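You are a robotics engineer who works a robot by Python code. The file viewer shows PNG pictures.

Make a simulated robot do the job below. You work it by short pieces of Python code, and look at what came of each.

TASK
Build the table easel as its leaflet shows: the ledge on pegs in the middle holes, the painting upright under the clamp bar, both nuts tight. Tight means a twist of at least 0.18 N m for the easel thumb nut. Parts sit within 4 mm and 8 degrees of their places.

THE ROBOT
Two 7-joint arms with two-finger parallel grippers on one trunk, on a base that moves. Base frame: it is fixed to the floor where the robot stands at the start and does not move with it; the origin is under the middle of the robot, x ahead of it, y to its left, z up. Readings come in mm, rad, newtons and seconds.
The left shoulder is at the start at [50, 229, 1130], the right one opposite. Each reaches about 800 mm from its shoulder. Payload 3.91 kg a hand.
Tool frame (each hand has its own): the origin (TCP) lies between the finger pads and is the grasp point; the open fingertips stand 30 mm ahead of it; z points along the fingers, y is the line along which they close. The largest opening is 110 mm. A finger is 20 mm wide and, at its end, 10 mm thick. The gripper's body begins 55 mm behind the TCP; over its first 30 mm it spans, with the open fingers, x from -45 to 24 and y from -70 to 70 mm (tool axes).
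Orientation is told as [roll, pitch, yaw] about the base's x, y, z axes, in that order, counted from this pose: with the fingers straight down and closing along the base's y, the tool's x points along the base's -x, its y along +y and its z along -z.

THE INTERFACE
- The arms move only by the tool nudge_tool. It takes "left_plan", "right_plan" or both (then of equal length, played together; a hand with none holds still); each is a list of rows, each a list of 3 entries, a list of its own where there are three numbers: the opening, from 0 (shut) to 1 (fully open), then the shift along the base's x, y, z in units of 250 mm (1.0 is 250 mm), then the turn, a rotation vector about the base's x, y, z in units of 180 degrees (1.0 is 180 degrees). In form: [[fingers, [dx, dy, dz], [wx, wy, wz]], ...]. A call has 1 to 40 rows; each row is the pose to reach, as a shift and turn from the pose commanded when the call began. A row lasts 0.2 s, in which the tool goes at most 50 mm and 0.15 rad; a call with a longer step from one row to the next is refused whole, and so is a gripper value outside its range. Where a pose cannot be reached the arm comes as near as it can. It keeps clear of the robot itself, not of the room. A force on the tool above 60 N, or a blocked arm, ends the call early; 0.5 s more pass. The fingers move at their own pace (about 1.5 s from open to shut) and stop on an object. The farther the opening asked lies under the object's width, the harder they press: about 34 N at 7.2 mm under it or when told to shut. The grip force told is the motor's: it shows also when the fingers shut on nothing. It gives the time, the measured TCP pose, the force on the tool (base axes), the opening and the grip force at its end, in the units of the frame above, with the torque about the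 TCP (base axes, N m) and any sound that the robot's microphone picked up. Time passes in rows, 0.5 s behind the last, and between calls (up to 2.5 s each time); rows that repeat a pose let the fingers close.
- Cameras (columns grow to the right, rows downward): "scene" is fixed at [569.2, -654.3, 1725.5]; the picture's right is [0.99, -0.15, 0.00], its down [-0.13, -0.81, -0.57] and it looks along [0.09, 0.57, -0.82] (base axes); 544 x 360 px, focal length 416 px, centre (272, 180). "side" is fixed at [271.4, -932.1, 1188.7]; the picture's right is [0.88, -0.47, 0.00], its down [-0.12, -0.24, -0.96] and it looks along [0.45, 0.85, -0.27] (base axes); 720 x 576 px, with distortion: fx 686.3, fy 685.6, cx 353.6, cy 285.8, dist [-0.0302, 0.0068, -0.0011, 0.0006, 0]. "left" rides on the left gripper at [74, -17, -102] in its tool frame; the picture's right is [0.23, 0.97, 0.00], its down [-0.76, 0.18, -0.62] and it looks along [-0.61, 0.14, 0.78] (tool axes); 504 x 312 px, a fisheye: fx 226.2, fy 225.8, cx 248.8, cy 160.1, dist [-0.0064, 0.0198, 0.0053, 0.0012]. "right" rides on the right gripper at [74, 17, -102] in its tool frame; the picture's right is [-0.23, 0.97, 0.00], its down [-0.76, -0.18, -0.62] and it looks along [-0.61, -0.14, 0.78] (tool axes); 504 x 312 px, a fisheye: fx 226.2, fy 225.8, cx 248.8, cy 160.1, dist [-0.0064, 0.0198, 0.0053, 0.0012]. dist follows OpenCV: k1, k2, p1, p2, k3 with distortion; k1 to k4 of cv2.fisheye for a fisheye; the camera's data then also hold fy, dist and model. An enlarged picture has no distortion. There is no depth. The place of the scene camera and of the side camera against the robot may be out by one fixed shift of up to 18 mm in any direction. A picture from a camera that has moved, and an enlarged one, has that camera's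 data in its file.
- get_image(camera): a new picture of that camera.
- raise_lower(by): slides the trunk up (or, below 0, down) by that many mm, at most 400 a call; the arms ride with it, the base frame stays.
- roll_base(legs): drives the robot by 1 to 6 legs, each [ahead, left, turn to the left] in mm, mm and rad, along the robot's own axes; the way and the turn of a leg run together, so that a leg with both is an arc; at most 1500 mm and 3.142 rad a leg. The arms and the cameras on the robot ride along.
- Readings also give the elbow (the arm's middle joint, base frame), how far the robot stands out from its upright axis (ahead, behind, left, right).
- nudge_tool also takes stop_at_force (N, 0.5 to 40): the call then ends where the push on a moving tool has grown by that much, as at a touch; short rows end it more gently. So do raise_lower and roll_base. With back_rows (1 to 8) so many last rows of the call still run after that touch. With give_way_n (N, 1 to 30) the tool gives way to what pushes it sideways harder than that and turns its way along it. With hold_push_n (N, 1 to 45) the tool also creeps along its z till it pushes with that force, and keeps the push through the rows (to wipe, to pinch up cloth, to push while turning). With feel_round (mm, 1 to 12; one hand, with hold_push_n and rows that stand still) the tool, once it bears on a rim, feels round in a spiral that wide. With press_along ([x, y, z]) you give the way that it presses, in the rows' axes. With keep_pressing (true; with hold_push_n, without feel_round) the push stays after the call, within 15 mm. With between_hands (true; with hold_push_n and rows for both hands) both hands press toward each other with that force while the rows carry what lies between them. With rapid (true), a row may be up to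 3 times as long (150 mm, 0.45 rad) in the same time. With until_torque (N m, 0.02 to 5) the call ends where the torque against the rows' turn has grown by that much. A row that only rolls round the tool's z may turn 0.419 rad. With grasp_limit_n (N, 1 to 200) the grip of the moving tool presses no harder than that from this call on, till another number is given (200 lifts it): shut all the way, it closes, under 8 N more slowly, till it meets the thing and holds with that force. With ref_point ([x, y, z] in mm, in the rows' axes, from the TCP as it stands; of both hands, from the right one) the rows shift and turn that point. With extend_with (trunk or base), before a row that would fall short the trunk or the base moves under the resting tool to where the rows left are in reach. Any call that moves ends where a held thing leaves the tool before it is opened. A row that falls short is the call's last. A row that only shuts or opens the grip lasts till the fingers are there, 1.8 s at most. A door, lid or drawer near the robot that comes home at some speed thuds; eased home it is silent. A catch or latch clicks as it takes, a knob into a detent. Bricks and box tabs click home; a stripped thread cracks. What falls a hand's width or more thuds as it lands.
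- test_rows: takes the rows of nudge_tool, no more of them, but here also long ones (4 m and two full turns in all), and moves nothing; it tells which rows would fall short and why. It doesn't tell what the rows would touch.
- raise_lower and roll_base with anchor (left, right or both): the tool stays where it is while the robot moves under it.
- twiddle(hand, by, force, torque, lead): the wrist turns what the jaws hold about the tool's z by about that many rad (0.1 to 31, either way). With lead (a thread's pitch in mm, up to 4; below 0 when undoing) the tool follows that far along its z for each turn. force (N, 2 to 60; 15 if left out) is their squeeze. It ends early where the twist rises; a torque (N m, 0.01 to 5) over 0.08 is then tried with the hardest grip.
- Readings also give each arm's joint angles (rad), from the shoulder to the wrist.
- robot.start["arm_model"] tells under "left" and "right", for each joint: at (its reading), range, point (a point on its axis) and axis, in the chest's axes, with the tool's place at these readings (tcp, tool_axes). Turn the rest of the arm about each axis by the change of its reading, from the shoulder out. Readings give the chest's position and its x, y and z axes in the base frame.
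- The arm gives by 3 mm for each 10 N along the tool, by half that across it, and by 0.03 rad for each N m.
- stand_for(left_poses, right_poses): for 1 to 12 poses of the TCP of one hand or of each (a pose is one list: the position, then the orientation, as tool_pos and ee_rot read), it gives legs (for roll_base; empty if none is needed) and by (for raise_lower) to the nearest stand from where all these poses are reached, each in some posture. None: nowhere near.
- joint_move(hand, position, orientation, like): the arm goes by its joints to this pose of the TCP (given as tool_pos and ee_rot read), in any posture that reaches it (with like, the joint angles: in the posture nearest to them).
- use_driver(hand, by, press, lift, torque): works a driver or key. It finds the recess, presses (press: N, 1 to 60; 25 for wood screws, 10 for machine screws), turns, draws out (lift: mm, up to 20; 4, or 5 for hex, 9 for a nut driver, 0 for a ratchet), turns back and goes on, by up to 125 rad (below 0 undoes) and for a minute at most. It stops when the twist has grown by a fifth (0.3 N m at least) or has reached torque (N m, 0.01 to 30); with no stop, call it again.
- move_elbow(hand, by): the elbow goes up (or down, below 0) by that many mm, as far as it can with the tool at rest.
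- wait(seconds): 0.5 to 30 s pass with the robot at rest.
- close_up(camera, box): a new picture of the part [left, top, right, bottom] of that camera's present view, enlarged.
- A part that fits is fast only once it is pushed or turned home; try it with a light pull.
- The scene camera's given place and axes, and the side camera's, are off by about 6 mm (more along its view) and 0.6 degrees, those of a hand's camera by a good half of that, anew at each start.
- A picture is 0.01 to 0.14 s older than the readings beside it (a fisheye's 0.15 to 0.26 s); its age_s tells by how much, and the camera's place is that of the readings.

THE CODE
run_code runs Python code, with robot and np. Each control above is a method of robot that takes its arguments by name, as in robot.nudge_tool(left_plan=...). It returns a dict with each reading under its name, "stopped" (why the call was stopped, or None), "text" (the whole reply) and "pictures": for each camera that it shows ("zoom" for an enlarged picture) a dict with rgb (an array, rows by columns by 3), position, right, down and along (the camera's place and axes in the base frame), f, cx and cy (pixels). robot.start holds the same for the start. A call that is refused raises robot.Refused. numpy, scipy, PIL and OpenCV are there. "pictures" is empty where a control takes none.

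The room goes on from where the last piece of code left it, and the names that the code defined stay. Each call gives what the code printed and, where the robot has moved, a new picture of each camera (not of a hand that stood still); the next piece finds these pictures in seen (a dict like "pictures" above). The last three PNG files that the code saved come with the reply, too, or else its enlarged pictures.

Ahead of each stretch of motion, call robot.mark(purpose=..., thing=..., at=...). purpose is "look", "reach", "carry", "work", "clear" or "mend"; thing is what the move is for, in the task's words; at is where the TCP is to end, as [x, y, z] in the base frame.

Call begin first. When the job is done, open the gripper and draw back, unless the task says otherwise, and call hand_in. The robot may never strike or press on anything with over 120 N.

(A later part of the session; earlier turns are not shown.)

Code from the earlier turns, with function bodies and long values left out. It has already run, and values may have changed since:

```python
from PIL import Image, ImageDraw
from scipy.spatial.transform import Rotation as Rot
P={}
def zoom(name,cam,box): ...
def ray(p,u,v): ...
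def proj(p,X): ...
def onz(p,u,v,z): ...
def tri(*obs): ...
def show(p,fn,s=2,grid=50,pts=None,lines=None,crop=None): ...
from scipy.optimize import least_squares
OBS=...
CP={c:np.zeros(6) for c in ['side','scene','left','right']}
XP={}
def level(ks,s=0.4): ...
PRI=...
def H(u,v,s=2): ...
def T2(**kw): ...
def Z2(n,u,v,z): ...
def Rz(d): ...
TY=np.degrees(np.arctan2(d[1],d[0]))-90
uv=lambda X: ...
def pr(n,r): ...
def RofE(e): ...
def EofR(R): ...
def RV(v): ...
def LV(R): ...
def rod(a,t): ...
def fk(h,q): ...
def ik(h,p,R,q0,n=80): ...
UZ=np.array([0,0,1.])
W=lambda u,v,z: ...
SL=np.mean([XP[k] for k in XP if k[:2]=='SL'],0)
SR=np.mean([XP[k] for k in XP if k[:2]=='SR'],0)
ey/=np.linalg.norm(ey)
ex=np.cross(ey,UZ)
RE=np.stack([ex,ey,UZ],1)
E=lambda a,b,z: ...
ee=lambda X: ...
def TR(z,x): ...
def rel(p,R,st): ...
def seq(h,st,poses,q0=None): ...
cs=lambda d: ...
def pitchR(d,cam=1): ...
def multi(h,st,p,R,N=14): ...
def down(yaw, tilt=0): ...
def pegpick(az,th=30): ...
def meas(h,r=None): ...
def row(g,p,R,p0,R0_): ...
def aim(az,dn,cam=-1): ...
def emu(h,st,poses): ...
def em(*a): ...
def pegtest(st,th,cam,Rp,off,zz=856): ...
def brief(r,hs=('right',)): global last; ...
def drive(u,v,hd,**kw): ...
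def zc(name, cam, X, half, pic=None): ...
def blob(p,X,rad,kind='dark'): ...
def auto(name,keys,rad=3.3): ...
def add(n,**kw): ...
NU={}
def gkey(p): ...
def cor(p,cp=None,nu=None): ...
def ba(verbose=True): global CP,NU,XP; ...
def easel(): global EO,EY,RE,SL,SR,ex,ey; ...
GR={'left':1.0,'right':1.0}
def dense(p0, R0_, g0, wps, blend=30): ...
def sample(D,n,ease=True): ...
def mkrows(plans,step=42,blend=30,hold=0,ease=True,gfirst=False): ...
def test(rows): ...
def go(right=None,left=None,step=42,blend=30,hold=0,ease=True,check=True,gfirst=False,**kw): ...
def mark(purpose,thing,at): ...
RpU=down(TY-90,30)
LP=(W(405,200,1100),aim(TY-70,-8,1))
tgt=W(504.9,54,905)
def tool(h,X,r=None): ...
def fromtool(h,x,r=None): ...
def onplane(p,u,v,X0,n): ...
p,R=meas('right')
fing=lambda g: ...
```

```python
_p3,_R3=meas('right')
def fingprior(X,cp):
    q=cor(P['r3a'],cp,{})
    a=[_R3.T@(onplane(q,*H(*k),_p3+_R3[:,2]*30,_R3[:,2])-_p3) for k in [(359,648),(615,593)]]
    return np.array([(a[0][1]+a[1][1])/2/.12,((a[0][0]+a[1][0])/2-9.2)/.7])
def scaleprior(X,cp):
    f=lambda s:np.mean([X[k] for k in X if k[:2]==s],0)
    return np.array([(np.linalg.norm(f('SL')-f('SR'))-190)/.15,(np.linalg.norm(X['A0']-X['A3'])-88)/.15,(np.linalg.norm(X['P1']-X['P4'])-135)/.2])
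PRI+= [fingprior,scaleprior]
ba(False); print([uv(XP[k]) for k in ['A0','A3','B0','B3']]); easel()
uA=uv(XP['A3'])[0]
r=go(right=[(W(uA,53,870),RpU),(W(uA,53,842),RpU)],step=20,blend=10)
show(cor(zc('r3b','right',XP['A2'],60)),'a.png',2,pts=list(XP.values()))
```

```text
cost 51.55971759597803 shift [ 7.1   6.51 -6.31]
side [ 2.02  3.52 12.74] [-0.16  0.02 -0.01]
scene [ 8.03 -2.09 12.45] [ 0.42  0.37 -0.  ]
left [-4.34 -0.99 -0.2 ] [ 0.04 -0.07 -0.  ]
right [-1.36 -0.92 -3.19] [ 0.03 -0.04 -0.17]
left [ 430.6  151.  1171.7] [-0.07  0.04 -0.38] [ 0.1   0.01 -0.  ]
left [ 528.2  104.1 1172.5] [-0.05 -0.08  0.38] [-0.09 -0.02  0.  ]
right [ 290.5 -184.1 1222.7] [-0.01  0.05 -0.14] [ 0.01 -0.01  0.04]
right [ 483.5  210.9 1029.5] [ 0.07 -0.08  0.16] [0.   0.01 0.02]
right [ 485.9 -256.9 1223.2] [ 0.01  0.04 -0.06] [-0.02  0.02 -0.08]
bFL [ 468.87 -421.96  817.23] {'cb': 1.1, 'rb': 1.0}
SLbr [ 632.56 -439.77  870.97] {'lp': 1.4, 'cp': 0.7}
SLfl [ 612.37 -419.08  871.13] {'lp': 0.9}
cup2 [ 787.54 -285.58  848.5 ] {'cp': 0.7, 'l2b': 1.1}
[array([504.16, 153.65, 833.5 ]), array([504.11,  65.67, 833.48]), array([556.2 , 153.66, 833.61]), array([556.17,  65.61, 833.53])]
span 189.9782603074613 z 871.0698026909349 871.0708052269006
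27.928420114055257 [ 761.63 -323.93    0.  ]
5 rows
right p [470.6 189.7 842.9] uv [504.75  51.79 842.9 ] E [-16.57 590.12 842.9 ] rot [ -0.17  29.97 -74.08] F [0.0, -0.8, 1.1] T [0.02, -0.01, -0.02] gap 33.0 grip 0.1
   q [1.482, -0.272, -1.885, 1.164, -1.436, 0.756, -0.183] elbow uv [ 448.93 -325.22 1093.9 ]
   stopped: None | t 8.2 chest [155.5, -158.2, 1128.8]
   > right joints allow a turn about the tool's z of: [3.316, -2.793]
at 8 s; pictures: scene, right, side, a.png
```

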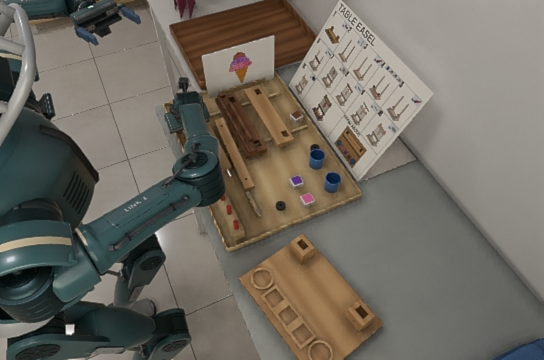

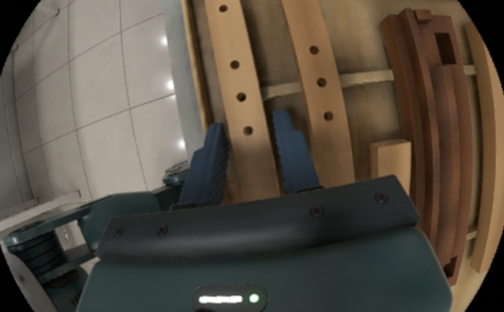

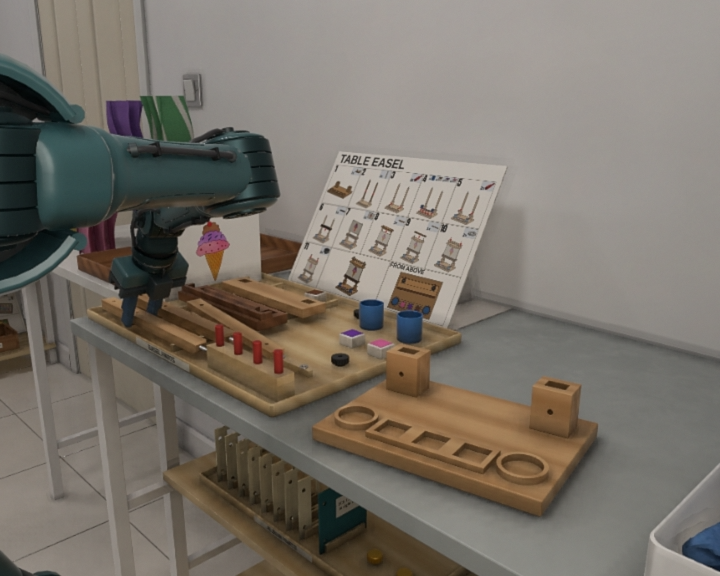

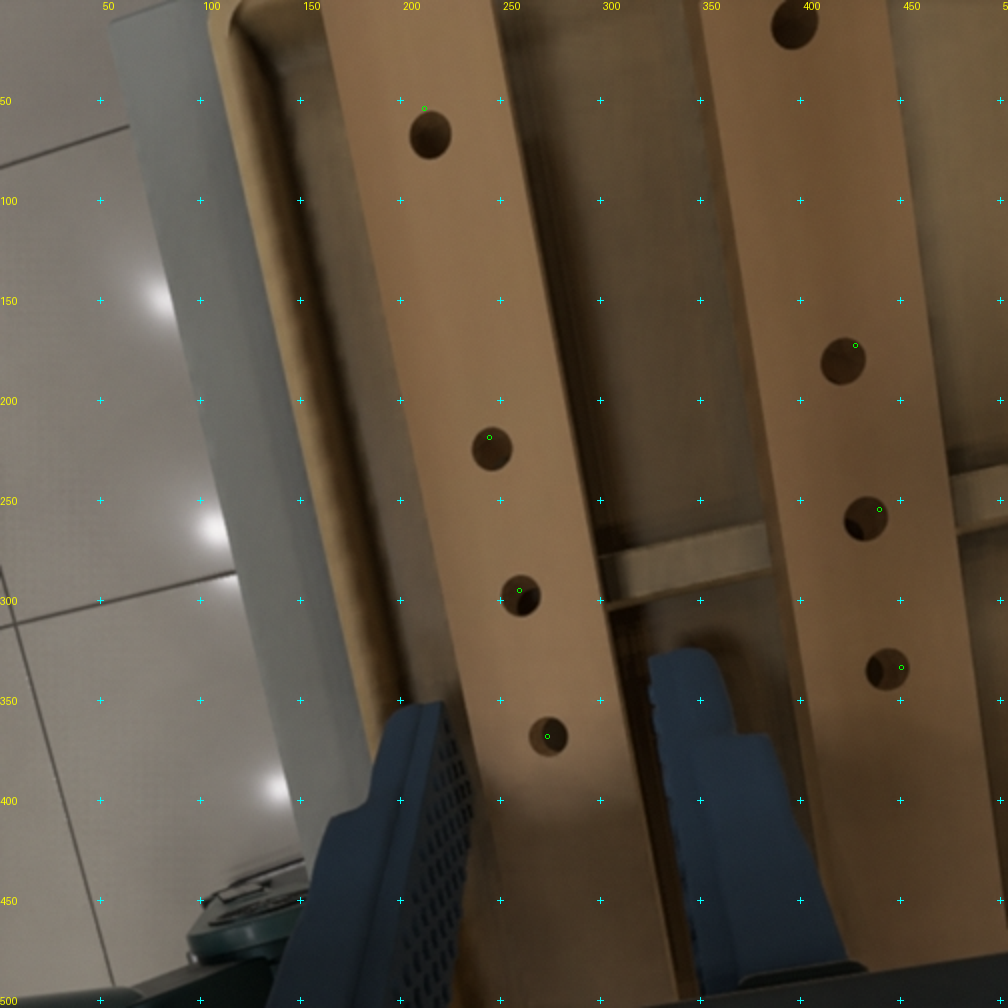

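```python
r=robot.get_image(camera='right'); print(r['text']); 
show(cor(zc('r3c','right',XP['A2'],60)),'a.png',2,pts=list(XP.values()))
print(P['r3b']['position'],P['r3c']['position'],P['r3b']['age_s'],P['r3b']['f'],P['r3c']['f'])
```

```text
taken
[483.5 207.6 967.4] [483.5 207.6 967.4] 0.221 450.8 450.8
at 8 s; pictures: a.png
```

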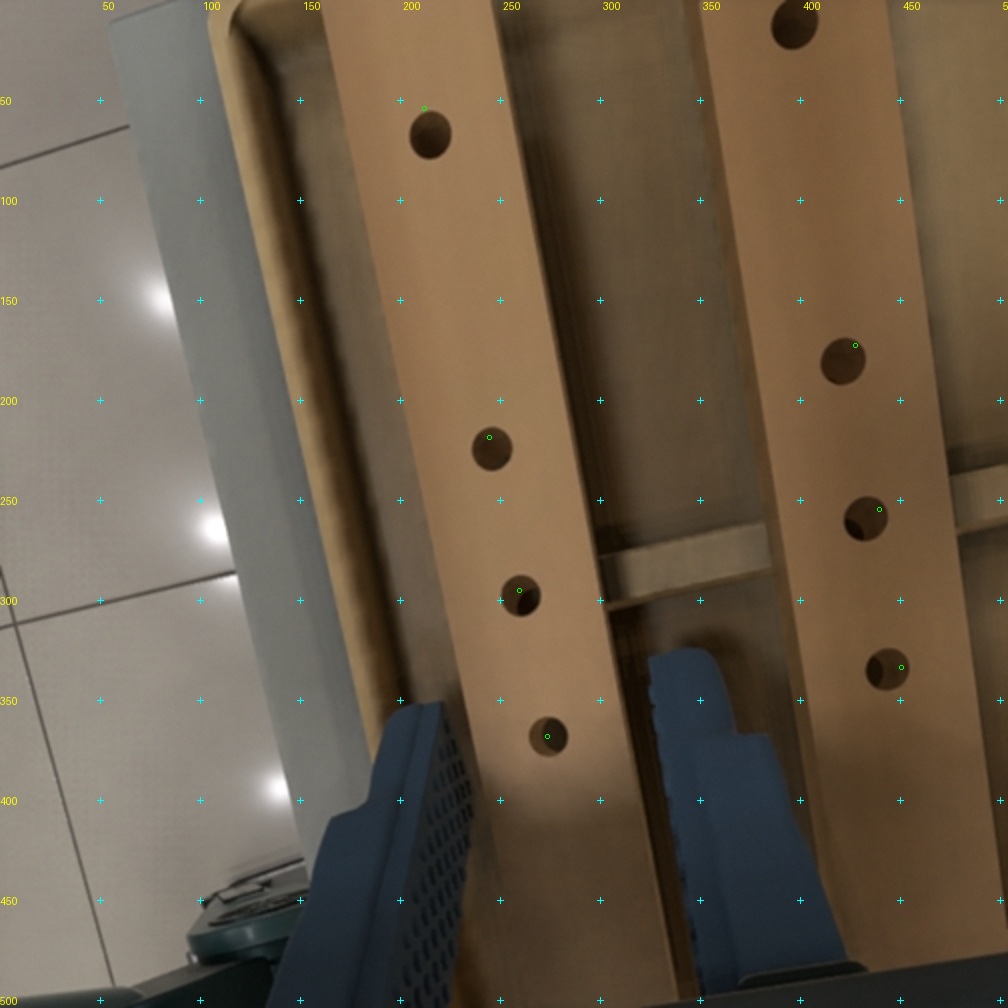

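```python
brief(robot.wait(seconds=0.5))
show(cor(zc('r3c','right',XP['A2'],60)),'a.png',2,pts=list(XP.values()))
print(P['r3b']['position'],P['r3c']['position'],P['r3c']['age_s'],P['r3b']['f'],P['r3c']['f'])
zc('s3','side',fromtool('right',[0,0,10]),90)
show(cor(P['s3']),'b.png',1.5,lines=fing(35),pts=list(XP.values()))
```

```text
right p [470.3 189.6 843.2] uv [504.43  51.78 843.2 ] E [-16.88 590.17 843.2 ] rot [ -0.17  29.97 -73.97] F [0.5, 0.4, 1.0] T [-0.02, 0.02, 0.0] gap 33.0 grip 0.1
   q [1.482, -0.272, -1.885, 1.166, -1.436, 0.756, -0.183] elbow uv [ 448.93 -325.22 1093.9 ]
   stopped: None | t 8.7 chest [155.3, -158.2, 1128.8]
[483.5 207.6 967.4] [483.1 207.5 967.7] 0.229 450.8 450.8
at 9 s; pictures: scene, side, a.png, b.png
```

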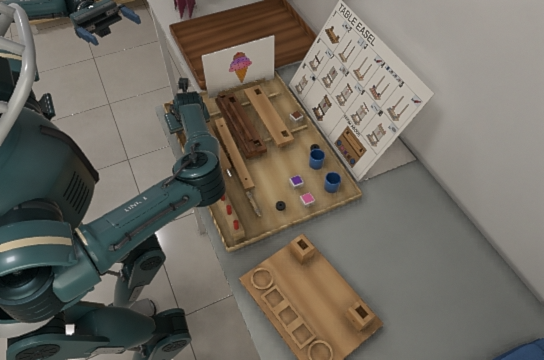

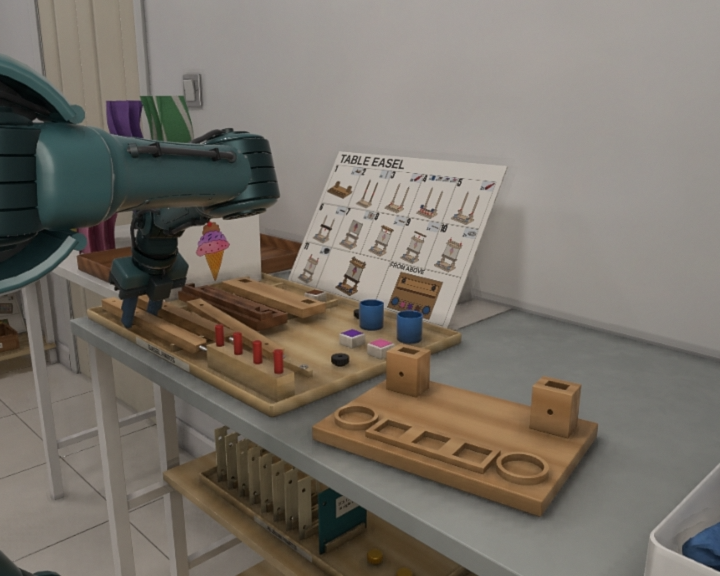

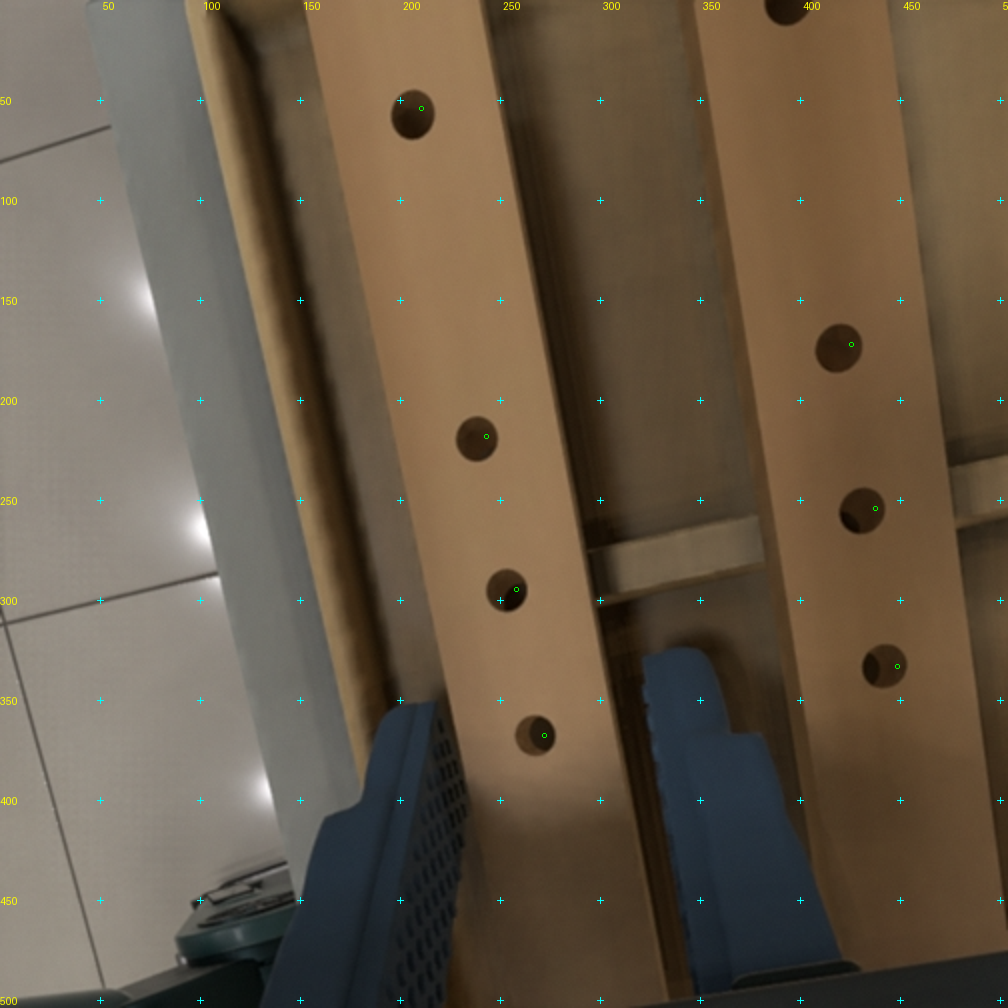

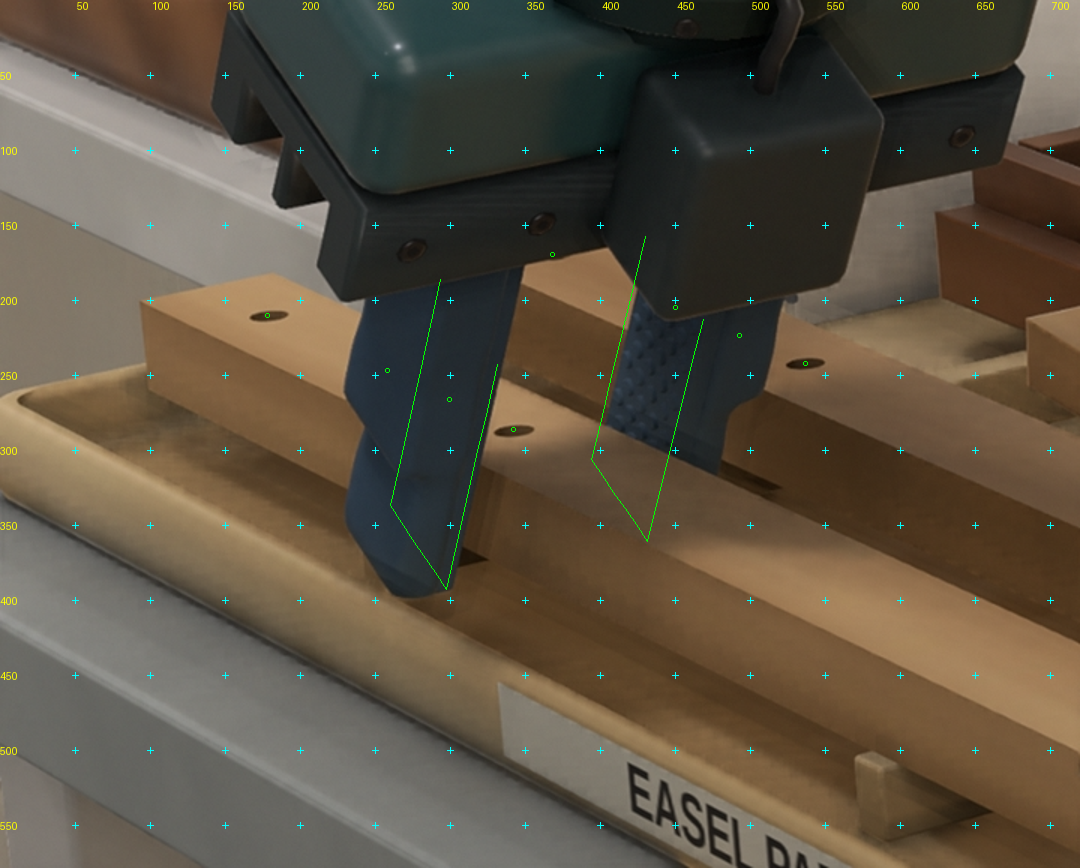

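```python
add('r3c',A0=(413,114.5),A1=(477,439),A2=(507,590),A3=(535.5,735),B1=(839,348),B2=(862,510.5),B3=(885,666))
import inspect
LOOSE={gkey(P['r3a']):np.array([5,5,5,.004,.004,.004]),gkey(P['l2a']):np.array([2,2,2,.003,.003,.003]),gkey(P['r2a']):np.array([2,2,2,.003,.003,.003])}
def ba(verbose=True):
    global CP,XP,NU
    keys=[k for k in OBS if len(OBS[k])>1]; cams=['side','scene','left','right']
    X0=[XP[k] if k in XP else tri(*[(cor(P[n]),u,v) for n,(u,v) in OBS[k].items()])[0] for k in keys]
    names=sorted({n for k in keys for n in OBS[k]})
    G=sorted({gkey(P[n]) for n in names if P[n]['cam'] in('left','right')}); ng=len(G)
    SG=np.array([LOOSE.get(g,np.array([.35,.35,.35,.0015,.0015,.0015])) for g in G])
    idx={n:[i for i,k in enumerate(keys) if n in OBS[k]] for n in names}
    rays={};A0={}
    for n in names:
        p=P[n];A0[n]=A=np.stack([p['right'],p['down'],p['along']],1)
        rays[n]=np.array([np.linalg.solve(A,ray(p,*OBS[keys[i]][n])[1]) for i in idx[n]])
    Aof={c:np.stack([robot.start['pictures'][c][a] for a in ['right','down','along']],1) for c in cams}
    gi={n:(G.index(gkey(P[n])) if P[n]['cam'] in('left','right') else -1) for n in names}
    o=27+6*ng
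    def res(x,det=False):
        cp={c:x[6*i:6*i+6] for i,c in enumerate(cams)}; sh=x[24:27]; nu=x[27:o].reshape(-1,6); X=x[o:].reshape(-1,3); out=[];D={}
        for n in names:
            c6=cp[P[n]['cam']]+(nu[gi[n]] if gi[n]>=0 else 0); t=np.linalg.norm(c6[3:])+1e-12
            c=(X[idx[n]]-P[n]['position']-A0[n]@c6[:3])@(A0[n]@rod(c6[3:]/t,t)); L=np.linalg.norm(c,axis=1)[:,None]
            e=(c/L-rays[n])*L
            sig=np.maximum(L*(0.0004 if gi[n]<0 else 0.001),0.15)
            out.append((e/sig).ravel()); D[n]=np.linalg.norm(e,axis=1)
        for c in cams:
            if c in('side','scene'):
                out.append((cp[c][:3]-Aof[c].T@sh)/np.array([3.5,3.5,6])); out.append(cp[c][3:]/np.radians(.4))
            else: out.append(cp[c][:3]/np.array([2,2,3])); out.append(cp[c][3:]/np.radians(.25))
        out.append(sh/8); out.append((nu/SG).ravel())
        Xd=dict(zip(keys,X))
        for f in PRI: out.append(np.atleast_1d(f(Xd,cp)))
        return D if det else np.concatenate(out)
    x0=np.concatenate([np.concatenate([CP[c] for c in cams]),np.zeros(3),np.ravel([NU.get(g,np.zeros(6)) for g in G]),np.ravel(X0)])
    s=least_squares(res,x0,x_scale='jac',loss='soft_l1',f_scale=2,max_nfev=25)
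    CP={c:s.x[6*i:6*i+6] for i,c in enumerate(cams)}; XP.update(zip(keys,s.x[o:].reshape(-1,3))); NU=dict(zip(G,s.x[27:o].reshape(-1,6)))
    D=res(s.x,True)
    print('cost',s.cost,'shift',s.x[24:27])
    for c in cams: print(c,CP[c][:3],np.degrees(CP[c][3:]))
    for g in G: print(g[0],np.array(g[1:]),NU[g][:3],np.degrees(NU[g][3:]))
    for i,k in enumerate(keys):
        e={n:round(float(D[n][idx[n].index(i)]),1) for n in OBS[k]}
        if verbose or max(e.values())>1.0: print(k,uv(XP[k]),{n:v for n,v in e.items() if v>.5})
ba(False); print([uv(XP[k]) for k in ['A0','A3','B0','B3']]); easel()
def grip(g,h='right',**kw):
    r=robot.nudge_tool(**{h+'_plan':[[float(g),[0,0,0],[0,0,0]]]},**kw); GR[h]=g; return brief(r,(h,))
grip(0)
show(cor(zc('r3d','right',XP['A2'],60)),'a.png',2,pts=list(XP.values()))
```

```text
cost 49.48872545886522 shift [ 7.1   6.75 -5.52]
side [ 1.97  2.53 12.45] [-0.22 -0.04  0.  ]
scene [ 7.94 -2.79 12.26] [ 0.39  0.32 -0.02]
left [-3.89 -1.14 -1.4 ] [ 0.19 -0.03 -0.04]
right [-1.35 -0.77 -4.22] [ 0.11 -0.05 -0.21]
left [ 430.6  151.  1171.7] [-0.09 -0.03 -0.05] [ 0.06  0.   -0.01]
left [ 528.2  104.1 1172.5] [ 0.24 -0.26  1.16] [-0.16 -0.02  0.  ]
right [ 290.5 -184.1 1222.7] [-0.01 -0.   -0.08] [ 0.01 -0.01 -0.01]
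right [483.1 207.5 967.7] [ 0.08 -0.07  0.02] [0.01 0.01 0.01]
right [ 483.5  210.9 1029.5] [-1.07 -0.41  1.57] [-0.   -0.02  0.  ]
right [ 485.9 -256.9 1223.2] [ 0.13 -0.06 -0.04] [-0.01  0.07 -0.12]
bFL [ 467.98 -421.64  817.53] {'cb': 1.1, 'rb': 0.9}
SLbr [ 631.76 -439.27  871.12] {'lp': 1.4, 'cp': 0.7}
cup2 [ 786.65 -284.87  848.38] {'cp': 0.7, 'l2b': 1.2}
[array([502.85, 154.25, 833.45]), array([502.89,  66.28, 833.44]), array([554.9 , 154.29, 833.55]), array([554.97,  66.25, 833.47])]
span 189.9932835194311 z 871.2231361060334 871.2520107756907
27.973366443257376 [ 760.79 -323.65    0.  ]
right p [470.3 189.7 842.6] uv [504.46  51.87 842.6 ] E [-15.76 589.63 842.6 ] rot [ -0.17  29.97 -73.97] F [0.2, -0.1, -0.9] T [0.01, 0.03, 0.04] gap 23.4 grip 34.4
   q [1.482, -0.272, -1.887, 1.164, -1.438, 0.754, -0.183] elbow uv [ 448.93 -325.22 1093.9 ]
   stopped: None | t 9.5 chest [155.4, -158.2, 1128.7]
   > right joints allow a turn about the tool's z of: [3.316, -2.793]
at 10 s; pictures: scene, right, side, a.png
```

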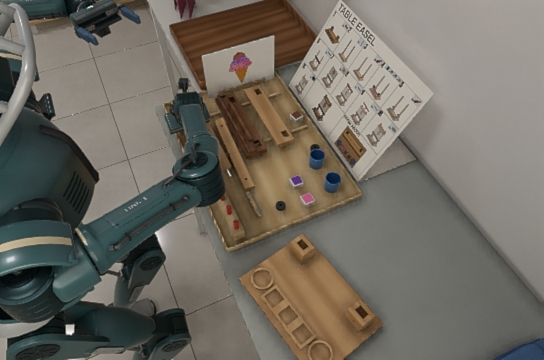

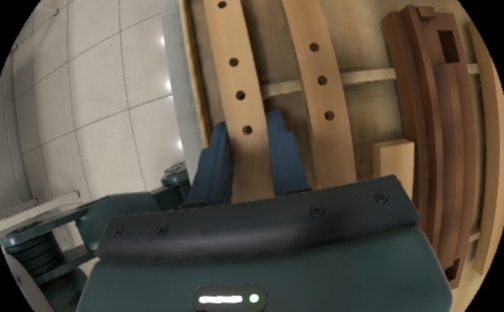

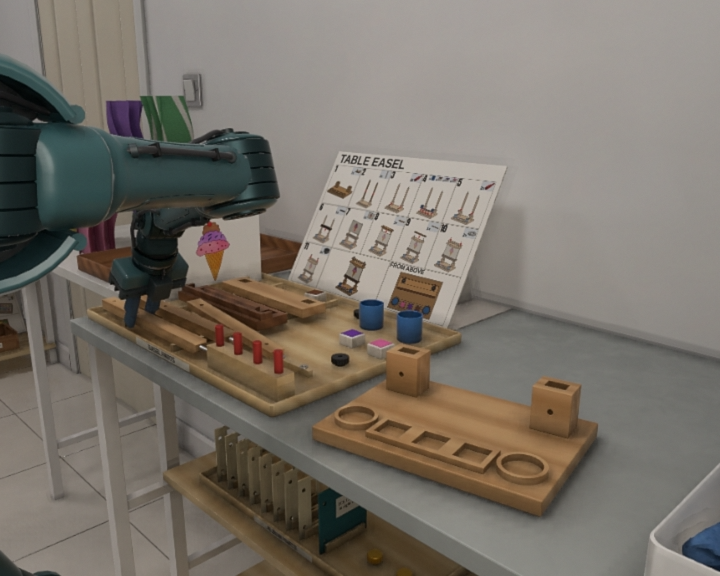

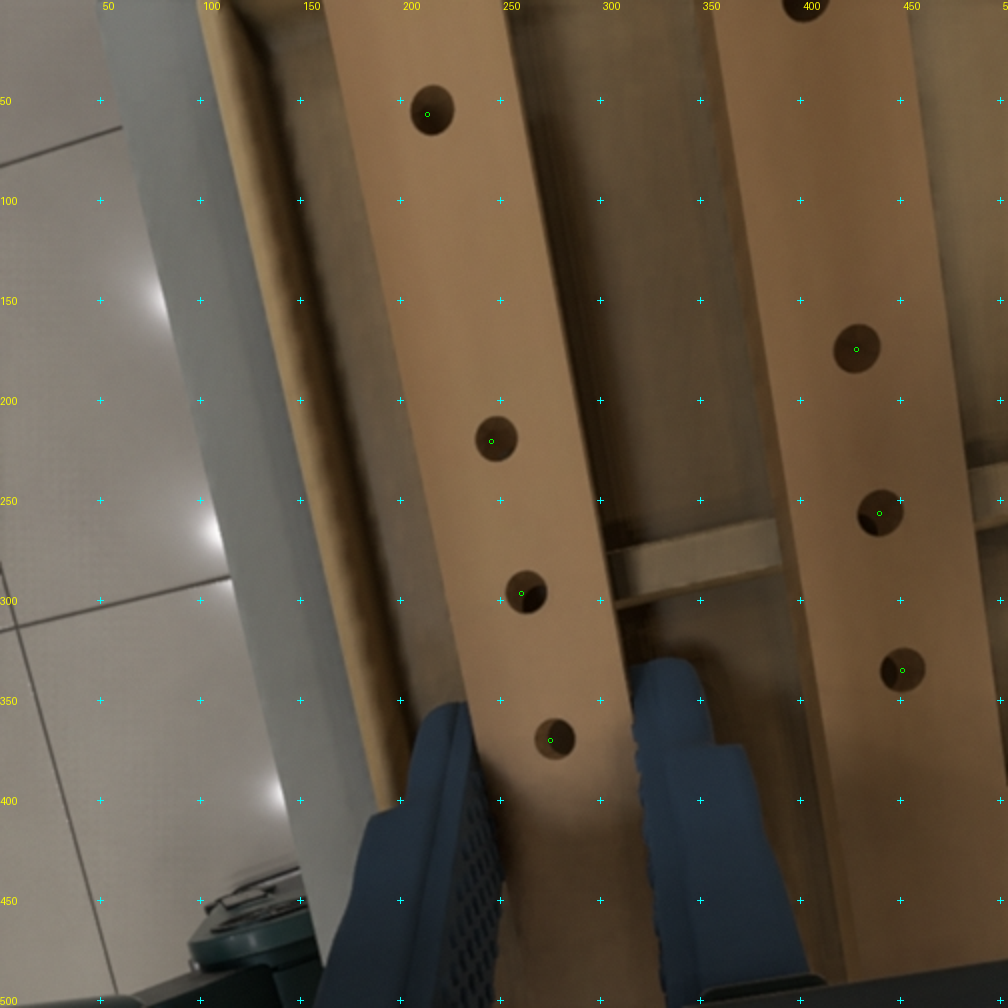

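```python
_p3d,_R3d=meas('right')
def fingprior(X,cp):
    q=cor(P['r3d'],cp,{})
    a=[_R3d.T@(onz(q,*H(*k),X['A3'][2])-_p3d) for k in [(496,438.5),(526.5,592),(555,738.5)]]
    return np.array([np.mean(a,0)[1]/.1])
PRI[-2]=fingprior
ba(False); print([uv(XP[k]) for k in ['A0','A3','B0','B3']]); easel()
hs=[tool('right',onz(cor(P['r3d']),*H(*k),XP['A3'][2])) for k in [(432,110),(496,438.5),(526.5,592),(555,738.5)]]
print(np.array(hs))
p,R=meas('right')
# object frame of the upright: origin foot centre, x = toward the back (ex), y = left, z = up along it
ax=(hs[3]-hs[0]); ax/=np.linalg.norm(ax); nx=R.T@(-UZ); nx-=ax*(nx@ax); nx/=np.linalg.norm(nx)
HR_=np.stack([nx,np.cross(ax,nx),ax],1); Hp=hs[0]-ax*25+nx*7.5
print(Hp,HR_)
def objpose(r=None):
    p,R=meas('right',r); return p+R@Hp,R@HR_
def toolfor(po,Ro): 
    R=Ro@HR_.T; return np.array(po,float)-R@Hp,R
def sweep(wps,pts,step=42,blend=30):
    D=dense(*meas('right'),GR['right'],wps,blend); S,_=sample(D,14,False)
    for x in S:
        R=Rot.from_quat(x[3:7]).as_matrix(); print(uv(x[:3]).round(),[uv(x[:3]+R@(Hp+HR_@np.array(a,float))).round() for a in pts])
pt,Rt=toolfor(SR*[1,1,0]+[0,0,880],RE)
p0,Rg=meas('right')
wps=[(p0+[0,0,70],Rg),(W(500,-170,1030),RV(LV(Rt@Rg.T)*.45)@Rg),(pt+[0,0,60]+ey*60-ex*40,Rt),(pt+[0,0,15],Rt),(pt,Rt)]
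sweep(wps,[(0,0,0),(0,0,335)],blend=60); rows=mkrows(dict(right=wps),blend=60); print(len(rows['right_plan']),test(rows))
```

```text
cost 48.88412916517822 shift [ 6.79  7.31 -6.42]
side [ 1.3   3.41 13.25] [-0.21  0.01  0.01]
scene [ 7.61 -2.67 13.35] [0.39 0.35 0.01]
left [-3.37 -1.28 -0.26] [ 0.18 -0.06 -0.01]
right [-0.53 -1.56 -3.43] [ 0.09 -0.07 -0.17]
left [ 430.6  151.  1171.7] [-0.08 -0.03 -0.04] [ 0.06  0.   -0.  ]
left [ 528.2  104.1 1172.5] [ 0.06 -0.22  1.21] [-0.16 -0.03  0.  ]
right [ 290.5 -184.1 1222.7] [-0.01  0.02 -0.06] [ 0.   -0.01 -0.  ]
right [483.1 207.5 967.7] [ 0.04 -0.08  0.01] [0.02 0.   0.01]
right [ 483.5  210.9 1029.5] [-1.12 -0.44  1.56] [-0.   -0.02  0.01]
right [ 485.9 -256.9 1223.2] [-0.06  0.13  0.02] [-0.02  0.06 -0.12]
bFL [ 468.35 -421.13  816.53] {'cb': 1.1, 'rb': 1.0}
SLbr [ 632.12 -438.88  870.14] {'lp': 1.4, 'cp': 0.7}
cup2 [ 787.13 -284.59  847.43] {'cp': 0.7, 'l2b': 1.2}
[array([503.65, 154.74, 832.44]), array([503.63,  66.77, 832.43]), array([555.7 , 154.75, 832.55]), array([555.71,  66.71, 832.47])]
span 189.9957683906058 z 870.2485607841345 870.2818143556467
27.932871346869973 [ 760.97 -323.2     0.  ]
[[84.27  0.07 60.33]
 [46.09 -0.01 38.31]
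 [26.95  0.03 27.28]
 [ 7.88 -0.01 16.28]]
[102.19   0.11  79.31] [[-0.5   0.   -0.87]
 [ 0.    1.   -0.  ]
 [ 0.87 -0.   -0.5 ]]
[504.  42. 902.] [array([501., 169., 882.]), array([ 510., -166.,  889.])]
[503.   1. 939.] [array([489., 126., 906.]), array([ 533., -204.,  947.])]
[503. -42. 962.] [array([479.,  76., 915.]), array([ 554., -240.,  994.])]
[502. -85. 985.] [array([471.,  25., 924.]), array([ 570., -272., 1043.])]
[ 501. -128. 1008.] [array([466., -29., 932.]), array([ 582., -299., 1092.])]
[ 504. -176. 1026.] [array([467., -89., 938.]), array([ 593., -328., 1136.])]
[ 515. -234. 1036.] [array([ 480., -160.,  936.]), array([ 606., -363., 1170.])]
[ 529. -294. 1042.] [array([ 498., -234.,  932.]), array([ 617., -400., 1197.])]
[ 543. -354. 1048.] [array([ 519., -308.,  929.]), array([ 623., -435., 1221.])]
[ 557. -414. 1053.] [array([ 542., -381.,  929.]), array([ 624., -470., 1242.])]
[ 571. -475. 1059.] [array([ 568., -454.,  932.]), array([ 621., -506., 1258.])]
[ 586. -534. 1063.] [array([ 595., -525.,  934.]), array([ 617., -544., 1268.])]
[ 614. -587. 1048.] [array([ 631., -583.,  919.]), array([ 633., -584., 1254.])]
[ 644. -618. 1008.] [array([ 661., -614.,  880.]), array([ 661., -614., 1215.])]
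23 every row is in reach
at 10 s; pictures: scene, side
```

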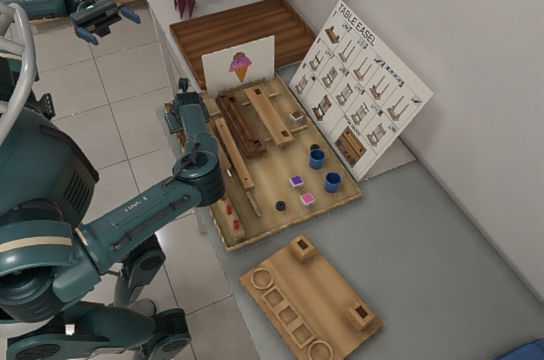

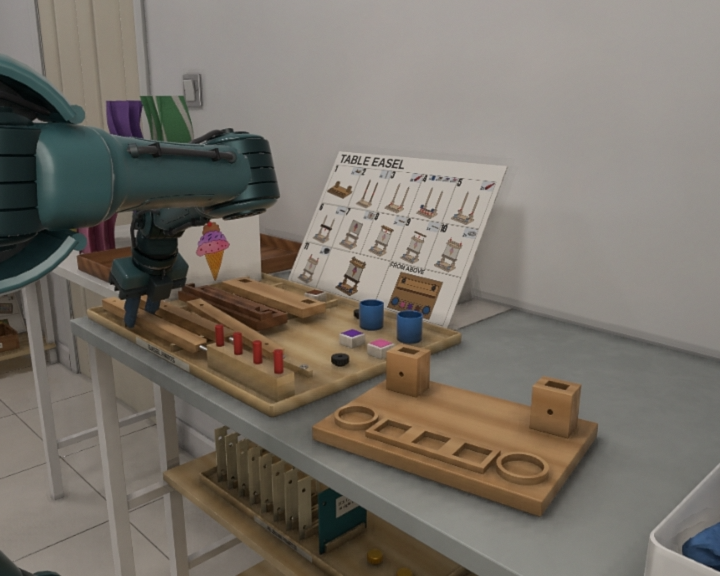

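```python
wps=[(p0+[0,0,95],Rg),(W(500,-170,1030),RV(LV(Rt@Rg.T)*.45)@Rg),(pt+[0,0,60]+ey*60-ex*40,Rt),(pt+[0,0,20],Rt),(pt,Rt)]
mark('carry','upright',pt-[0,0,60])
go(right=wps,blend=50,hold=3,step=38)
def box(po,Ro,x,y,z):
    c=lambda a,b,d:po+Ro@np.array([a,b,d],float)
    L=[[c(x[0],y[0],k),c(x[1],y[0],k),c(x[1],y[1],k),c(x[0],y[1],k),c(x[0],y[0],k)] for k in z]
    return L+[[c(a,b,z[0]),c(a,b,z[1])] for a in x for b in y]
def uprlines(): 
    po,Ro=objpose(); return box(po,Ro,(-7.5,7.5),(-12,12),(0,304))+[[po+Ro@[0,0,310],po+Ro@[0,0,335]]]
def socklines(S): return [[XP[S+k] for k in('bl','br','fr','fl','bl')]]
po,Ro=objpose(); print(ee(po),np.degrees(LV(RE.T@Ro)))
for c,n in [('side','a'),('scene','b'),('left','c')]:
    show(cor(zc(n,c,SR+[0,0,10],45)),n+'.png',1.5,lines=uprlines()+socklines('SR'))
```

```text
29 rows
right p [ 790.  -415.9 1007.7] uv [ 643.72 -618.62 1007.7 ] E [ -17.78  -95.5  1007.7 ] rot [ -0.29 -59.93  28.42] F [-0.3, 1.0, -0.7] T [-0.03, 0.02, 0.01] gap 23.4 grip 34.2
   q [2.121, 1.491, -2.239, 1.847, -1.838, 0.415, -2.827] elbow uv [ 196.42 -737.16 1137.6 ]
   stopped: None | t 15.4 chest [156.7, -158.5, 1130.0]
   > right joints allow a turn about the tool's z of: [5.76, -0.175]
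[ -0.34 -95.63 879.53] [-0.09  0.1   0.39]
at 15 s; pictures: scene, right, side, a.png, b.png, c.png
```

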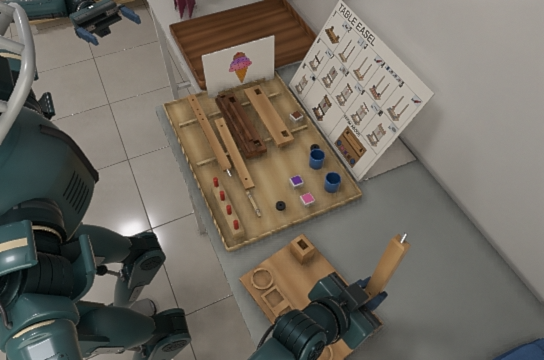

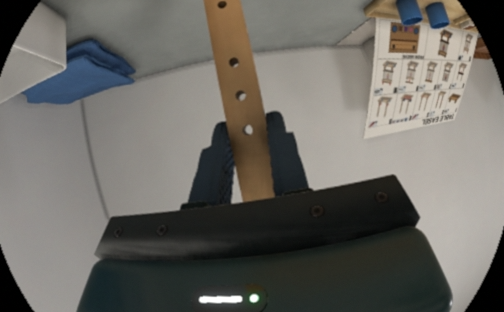

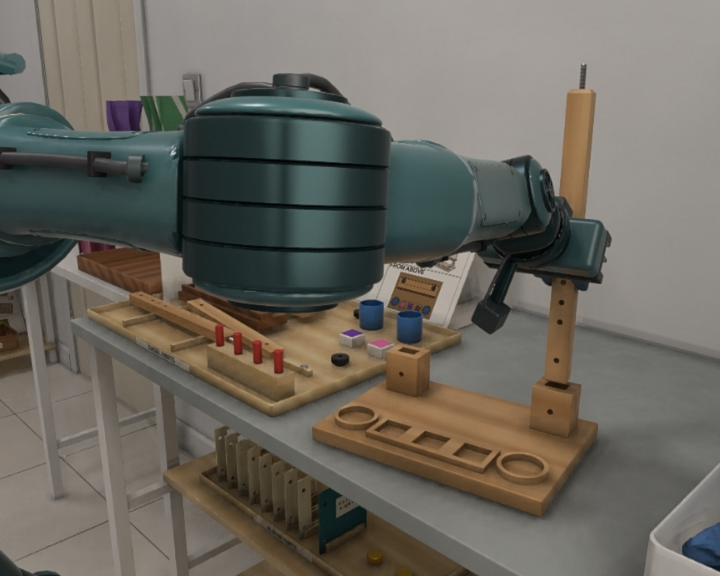

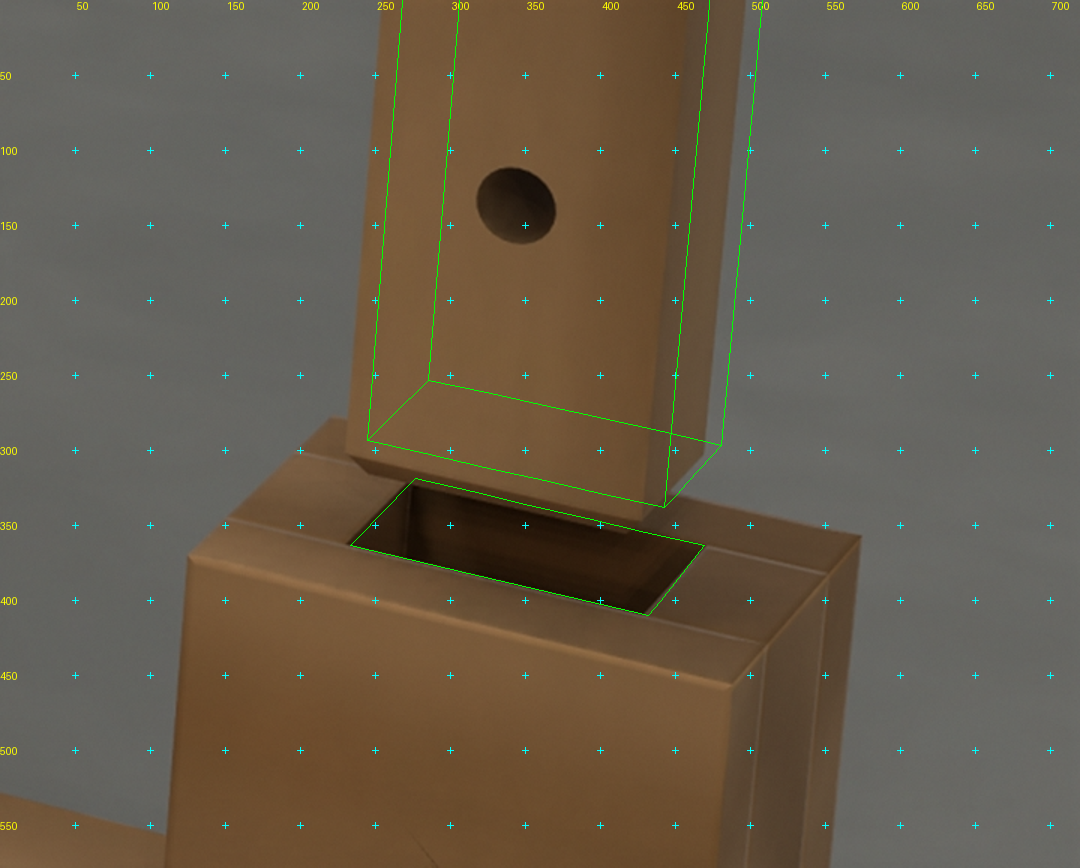

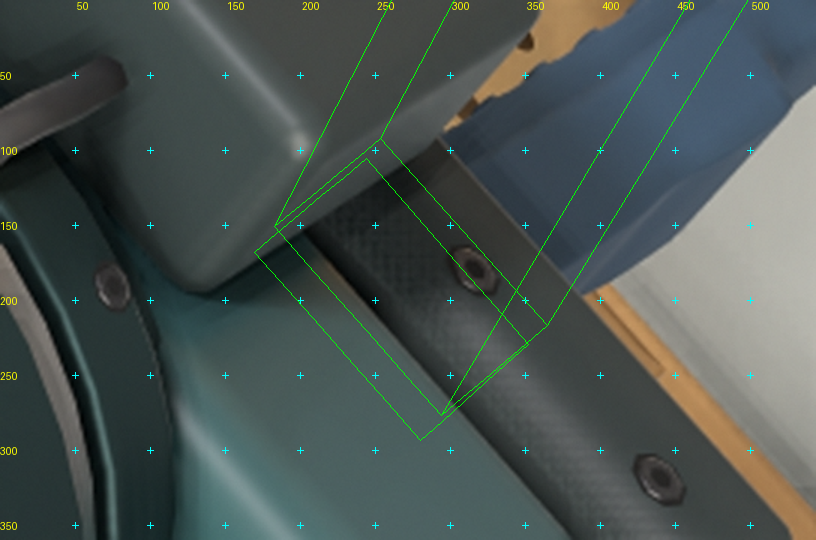

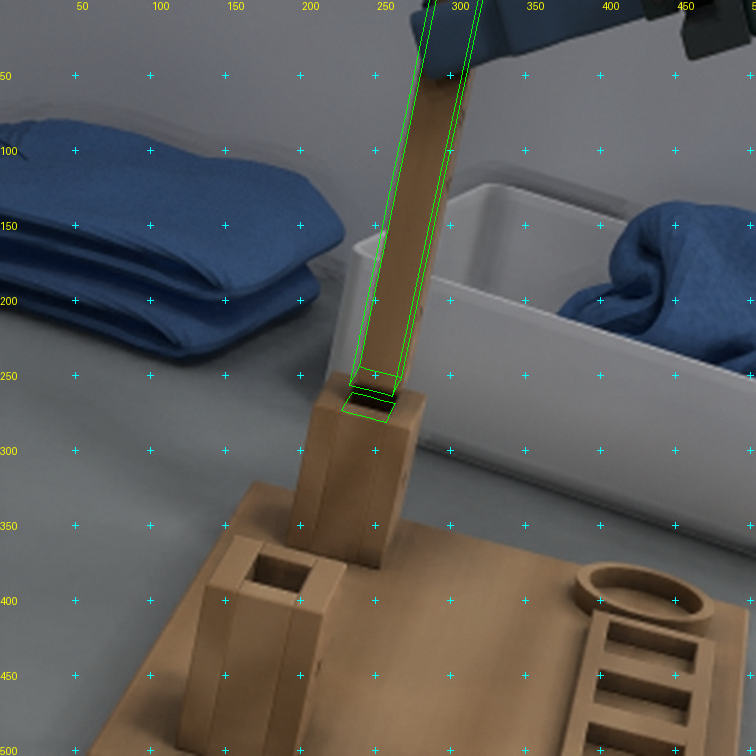

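```python
zc('s4f','side',SR+[0,0,10],45); zc('l4f','left',SR*.5+SL*.5+[0,0,-10],45)
for c,n in [('side','s4t'),('scene','c4t'),('left','l4t')]:
    zc(n,c,po+[0,0,315],45)
def montage(items,fn,s=1.0):
    ims=[]
    for p,kw in items:
        show(cor(p),'/tmp/_m.png',s,**kw); ims.append(Image.open('/tmp/_m.png').copy())
    Wd=sum(i.width for i in ims); M=Image.new('RGB',(Wd,max(i.height for i in ims))); x=0
    for i in ims: M.paste(i,(x,0)); x+=i.width
    M.save(fn)
montage([(P[n],dict(lines=uprlines())) for n in['s4t','c4t','l4t']],'a.png')
show(cor(P['l4f']),'b.png',2,pts=list(XP.values()))
```

```text
at 15 s; pictures: _m.png, a.png, b.png
```

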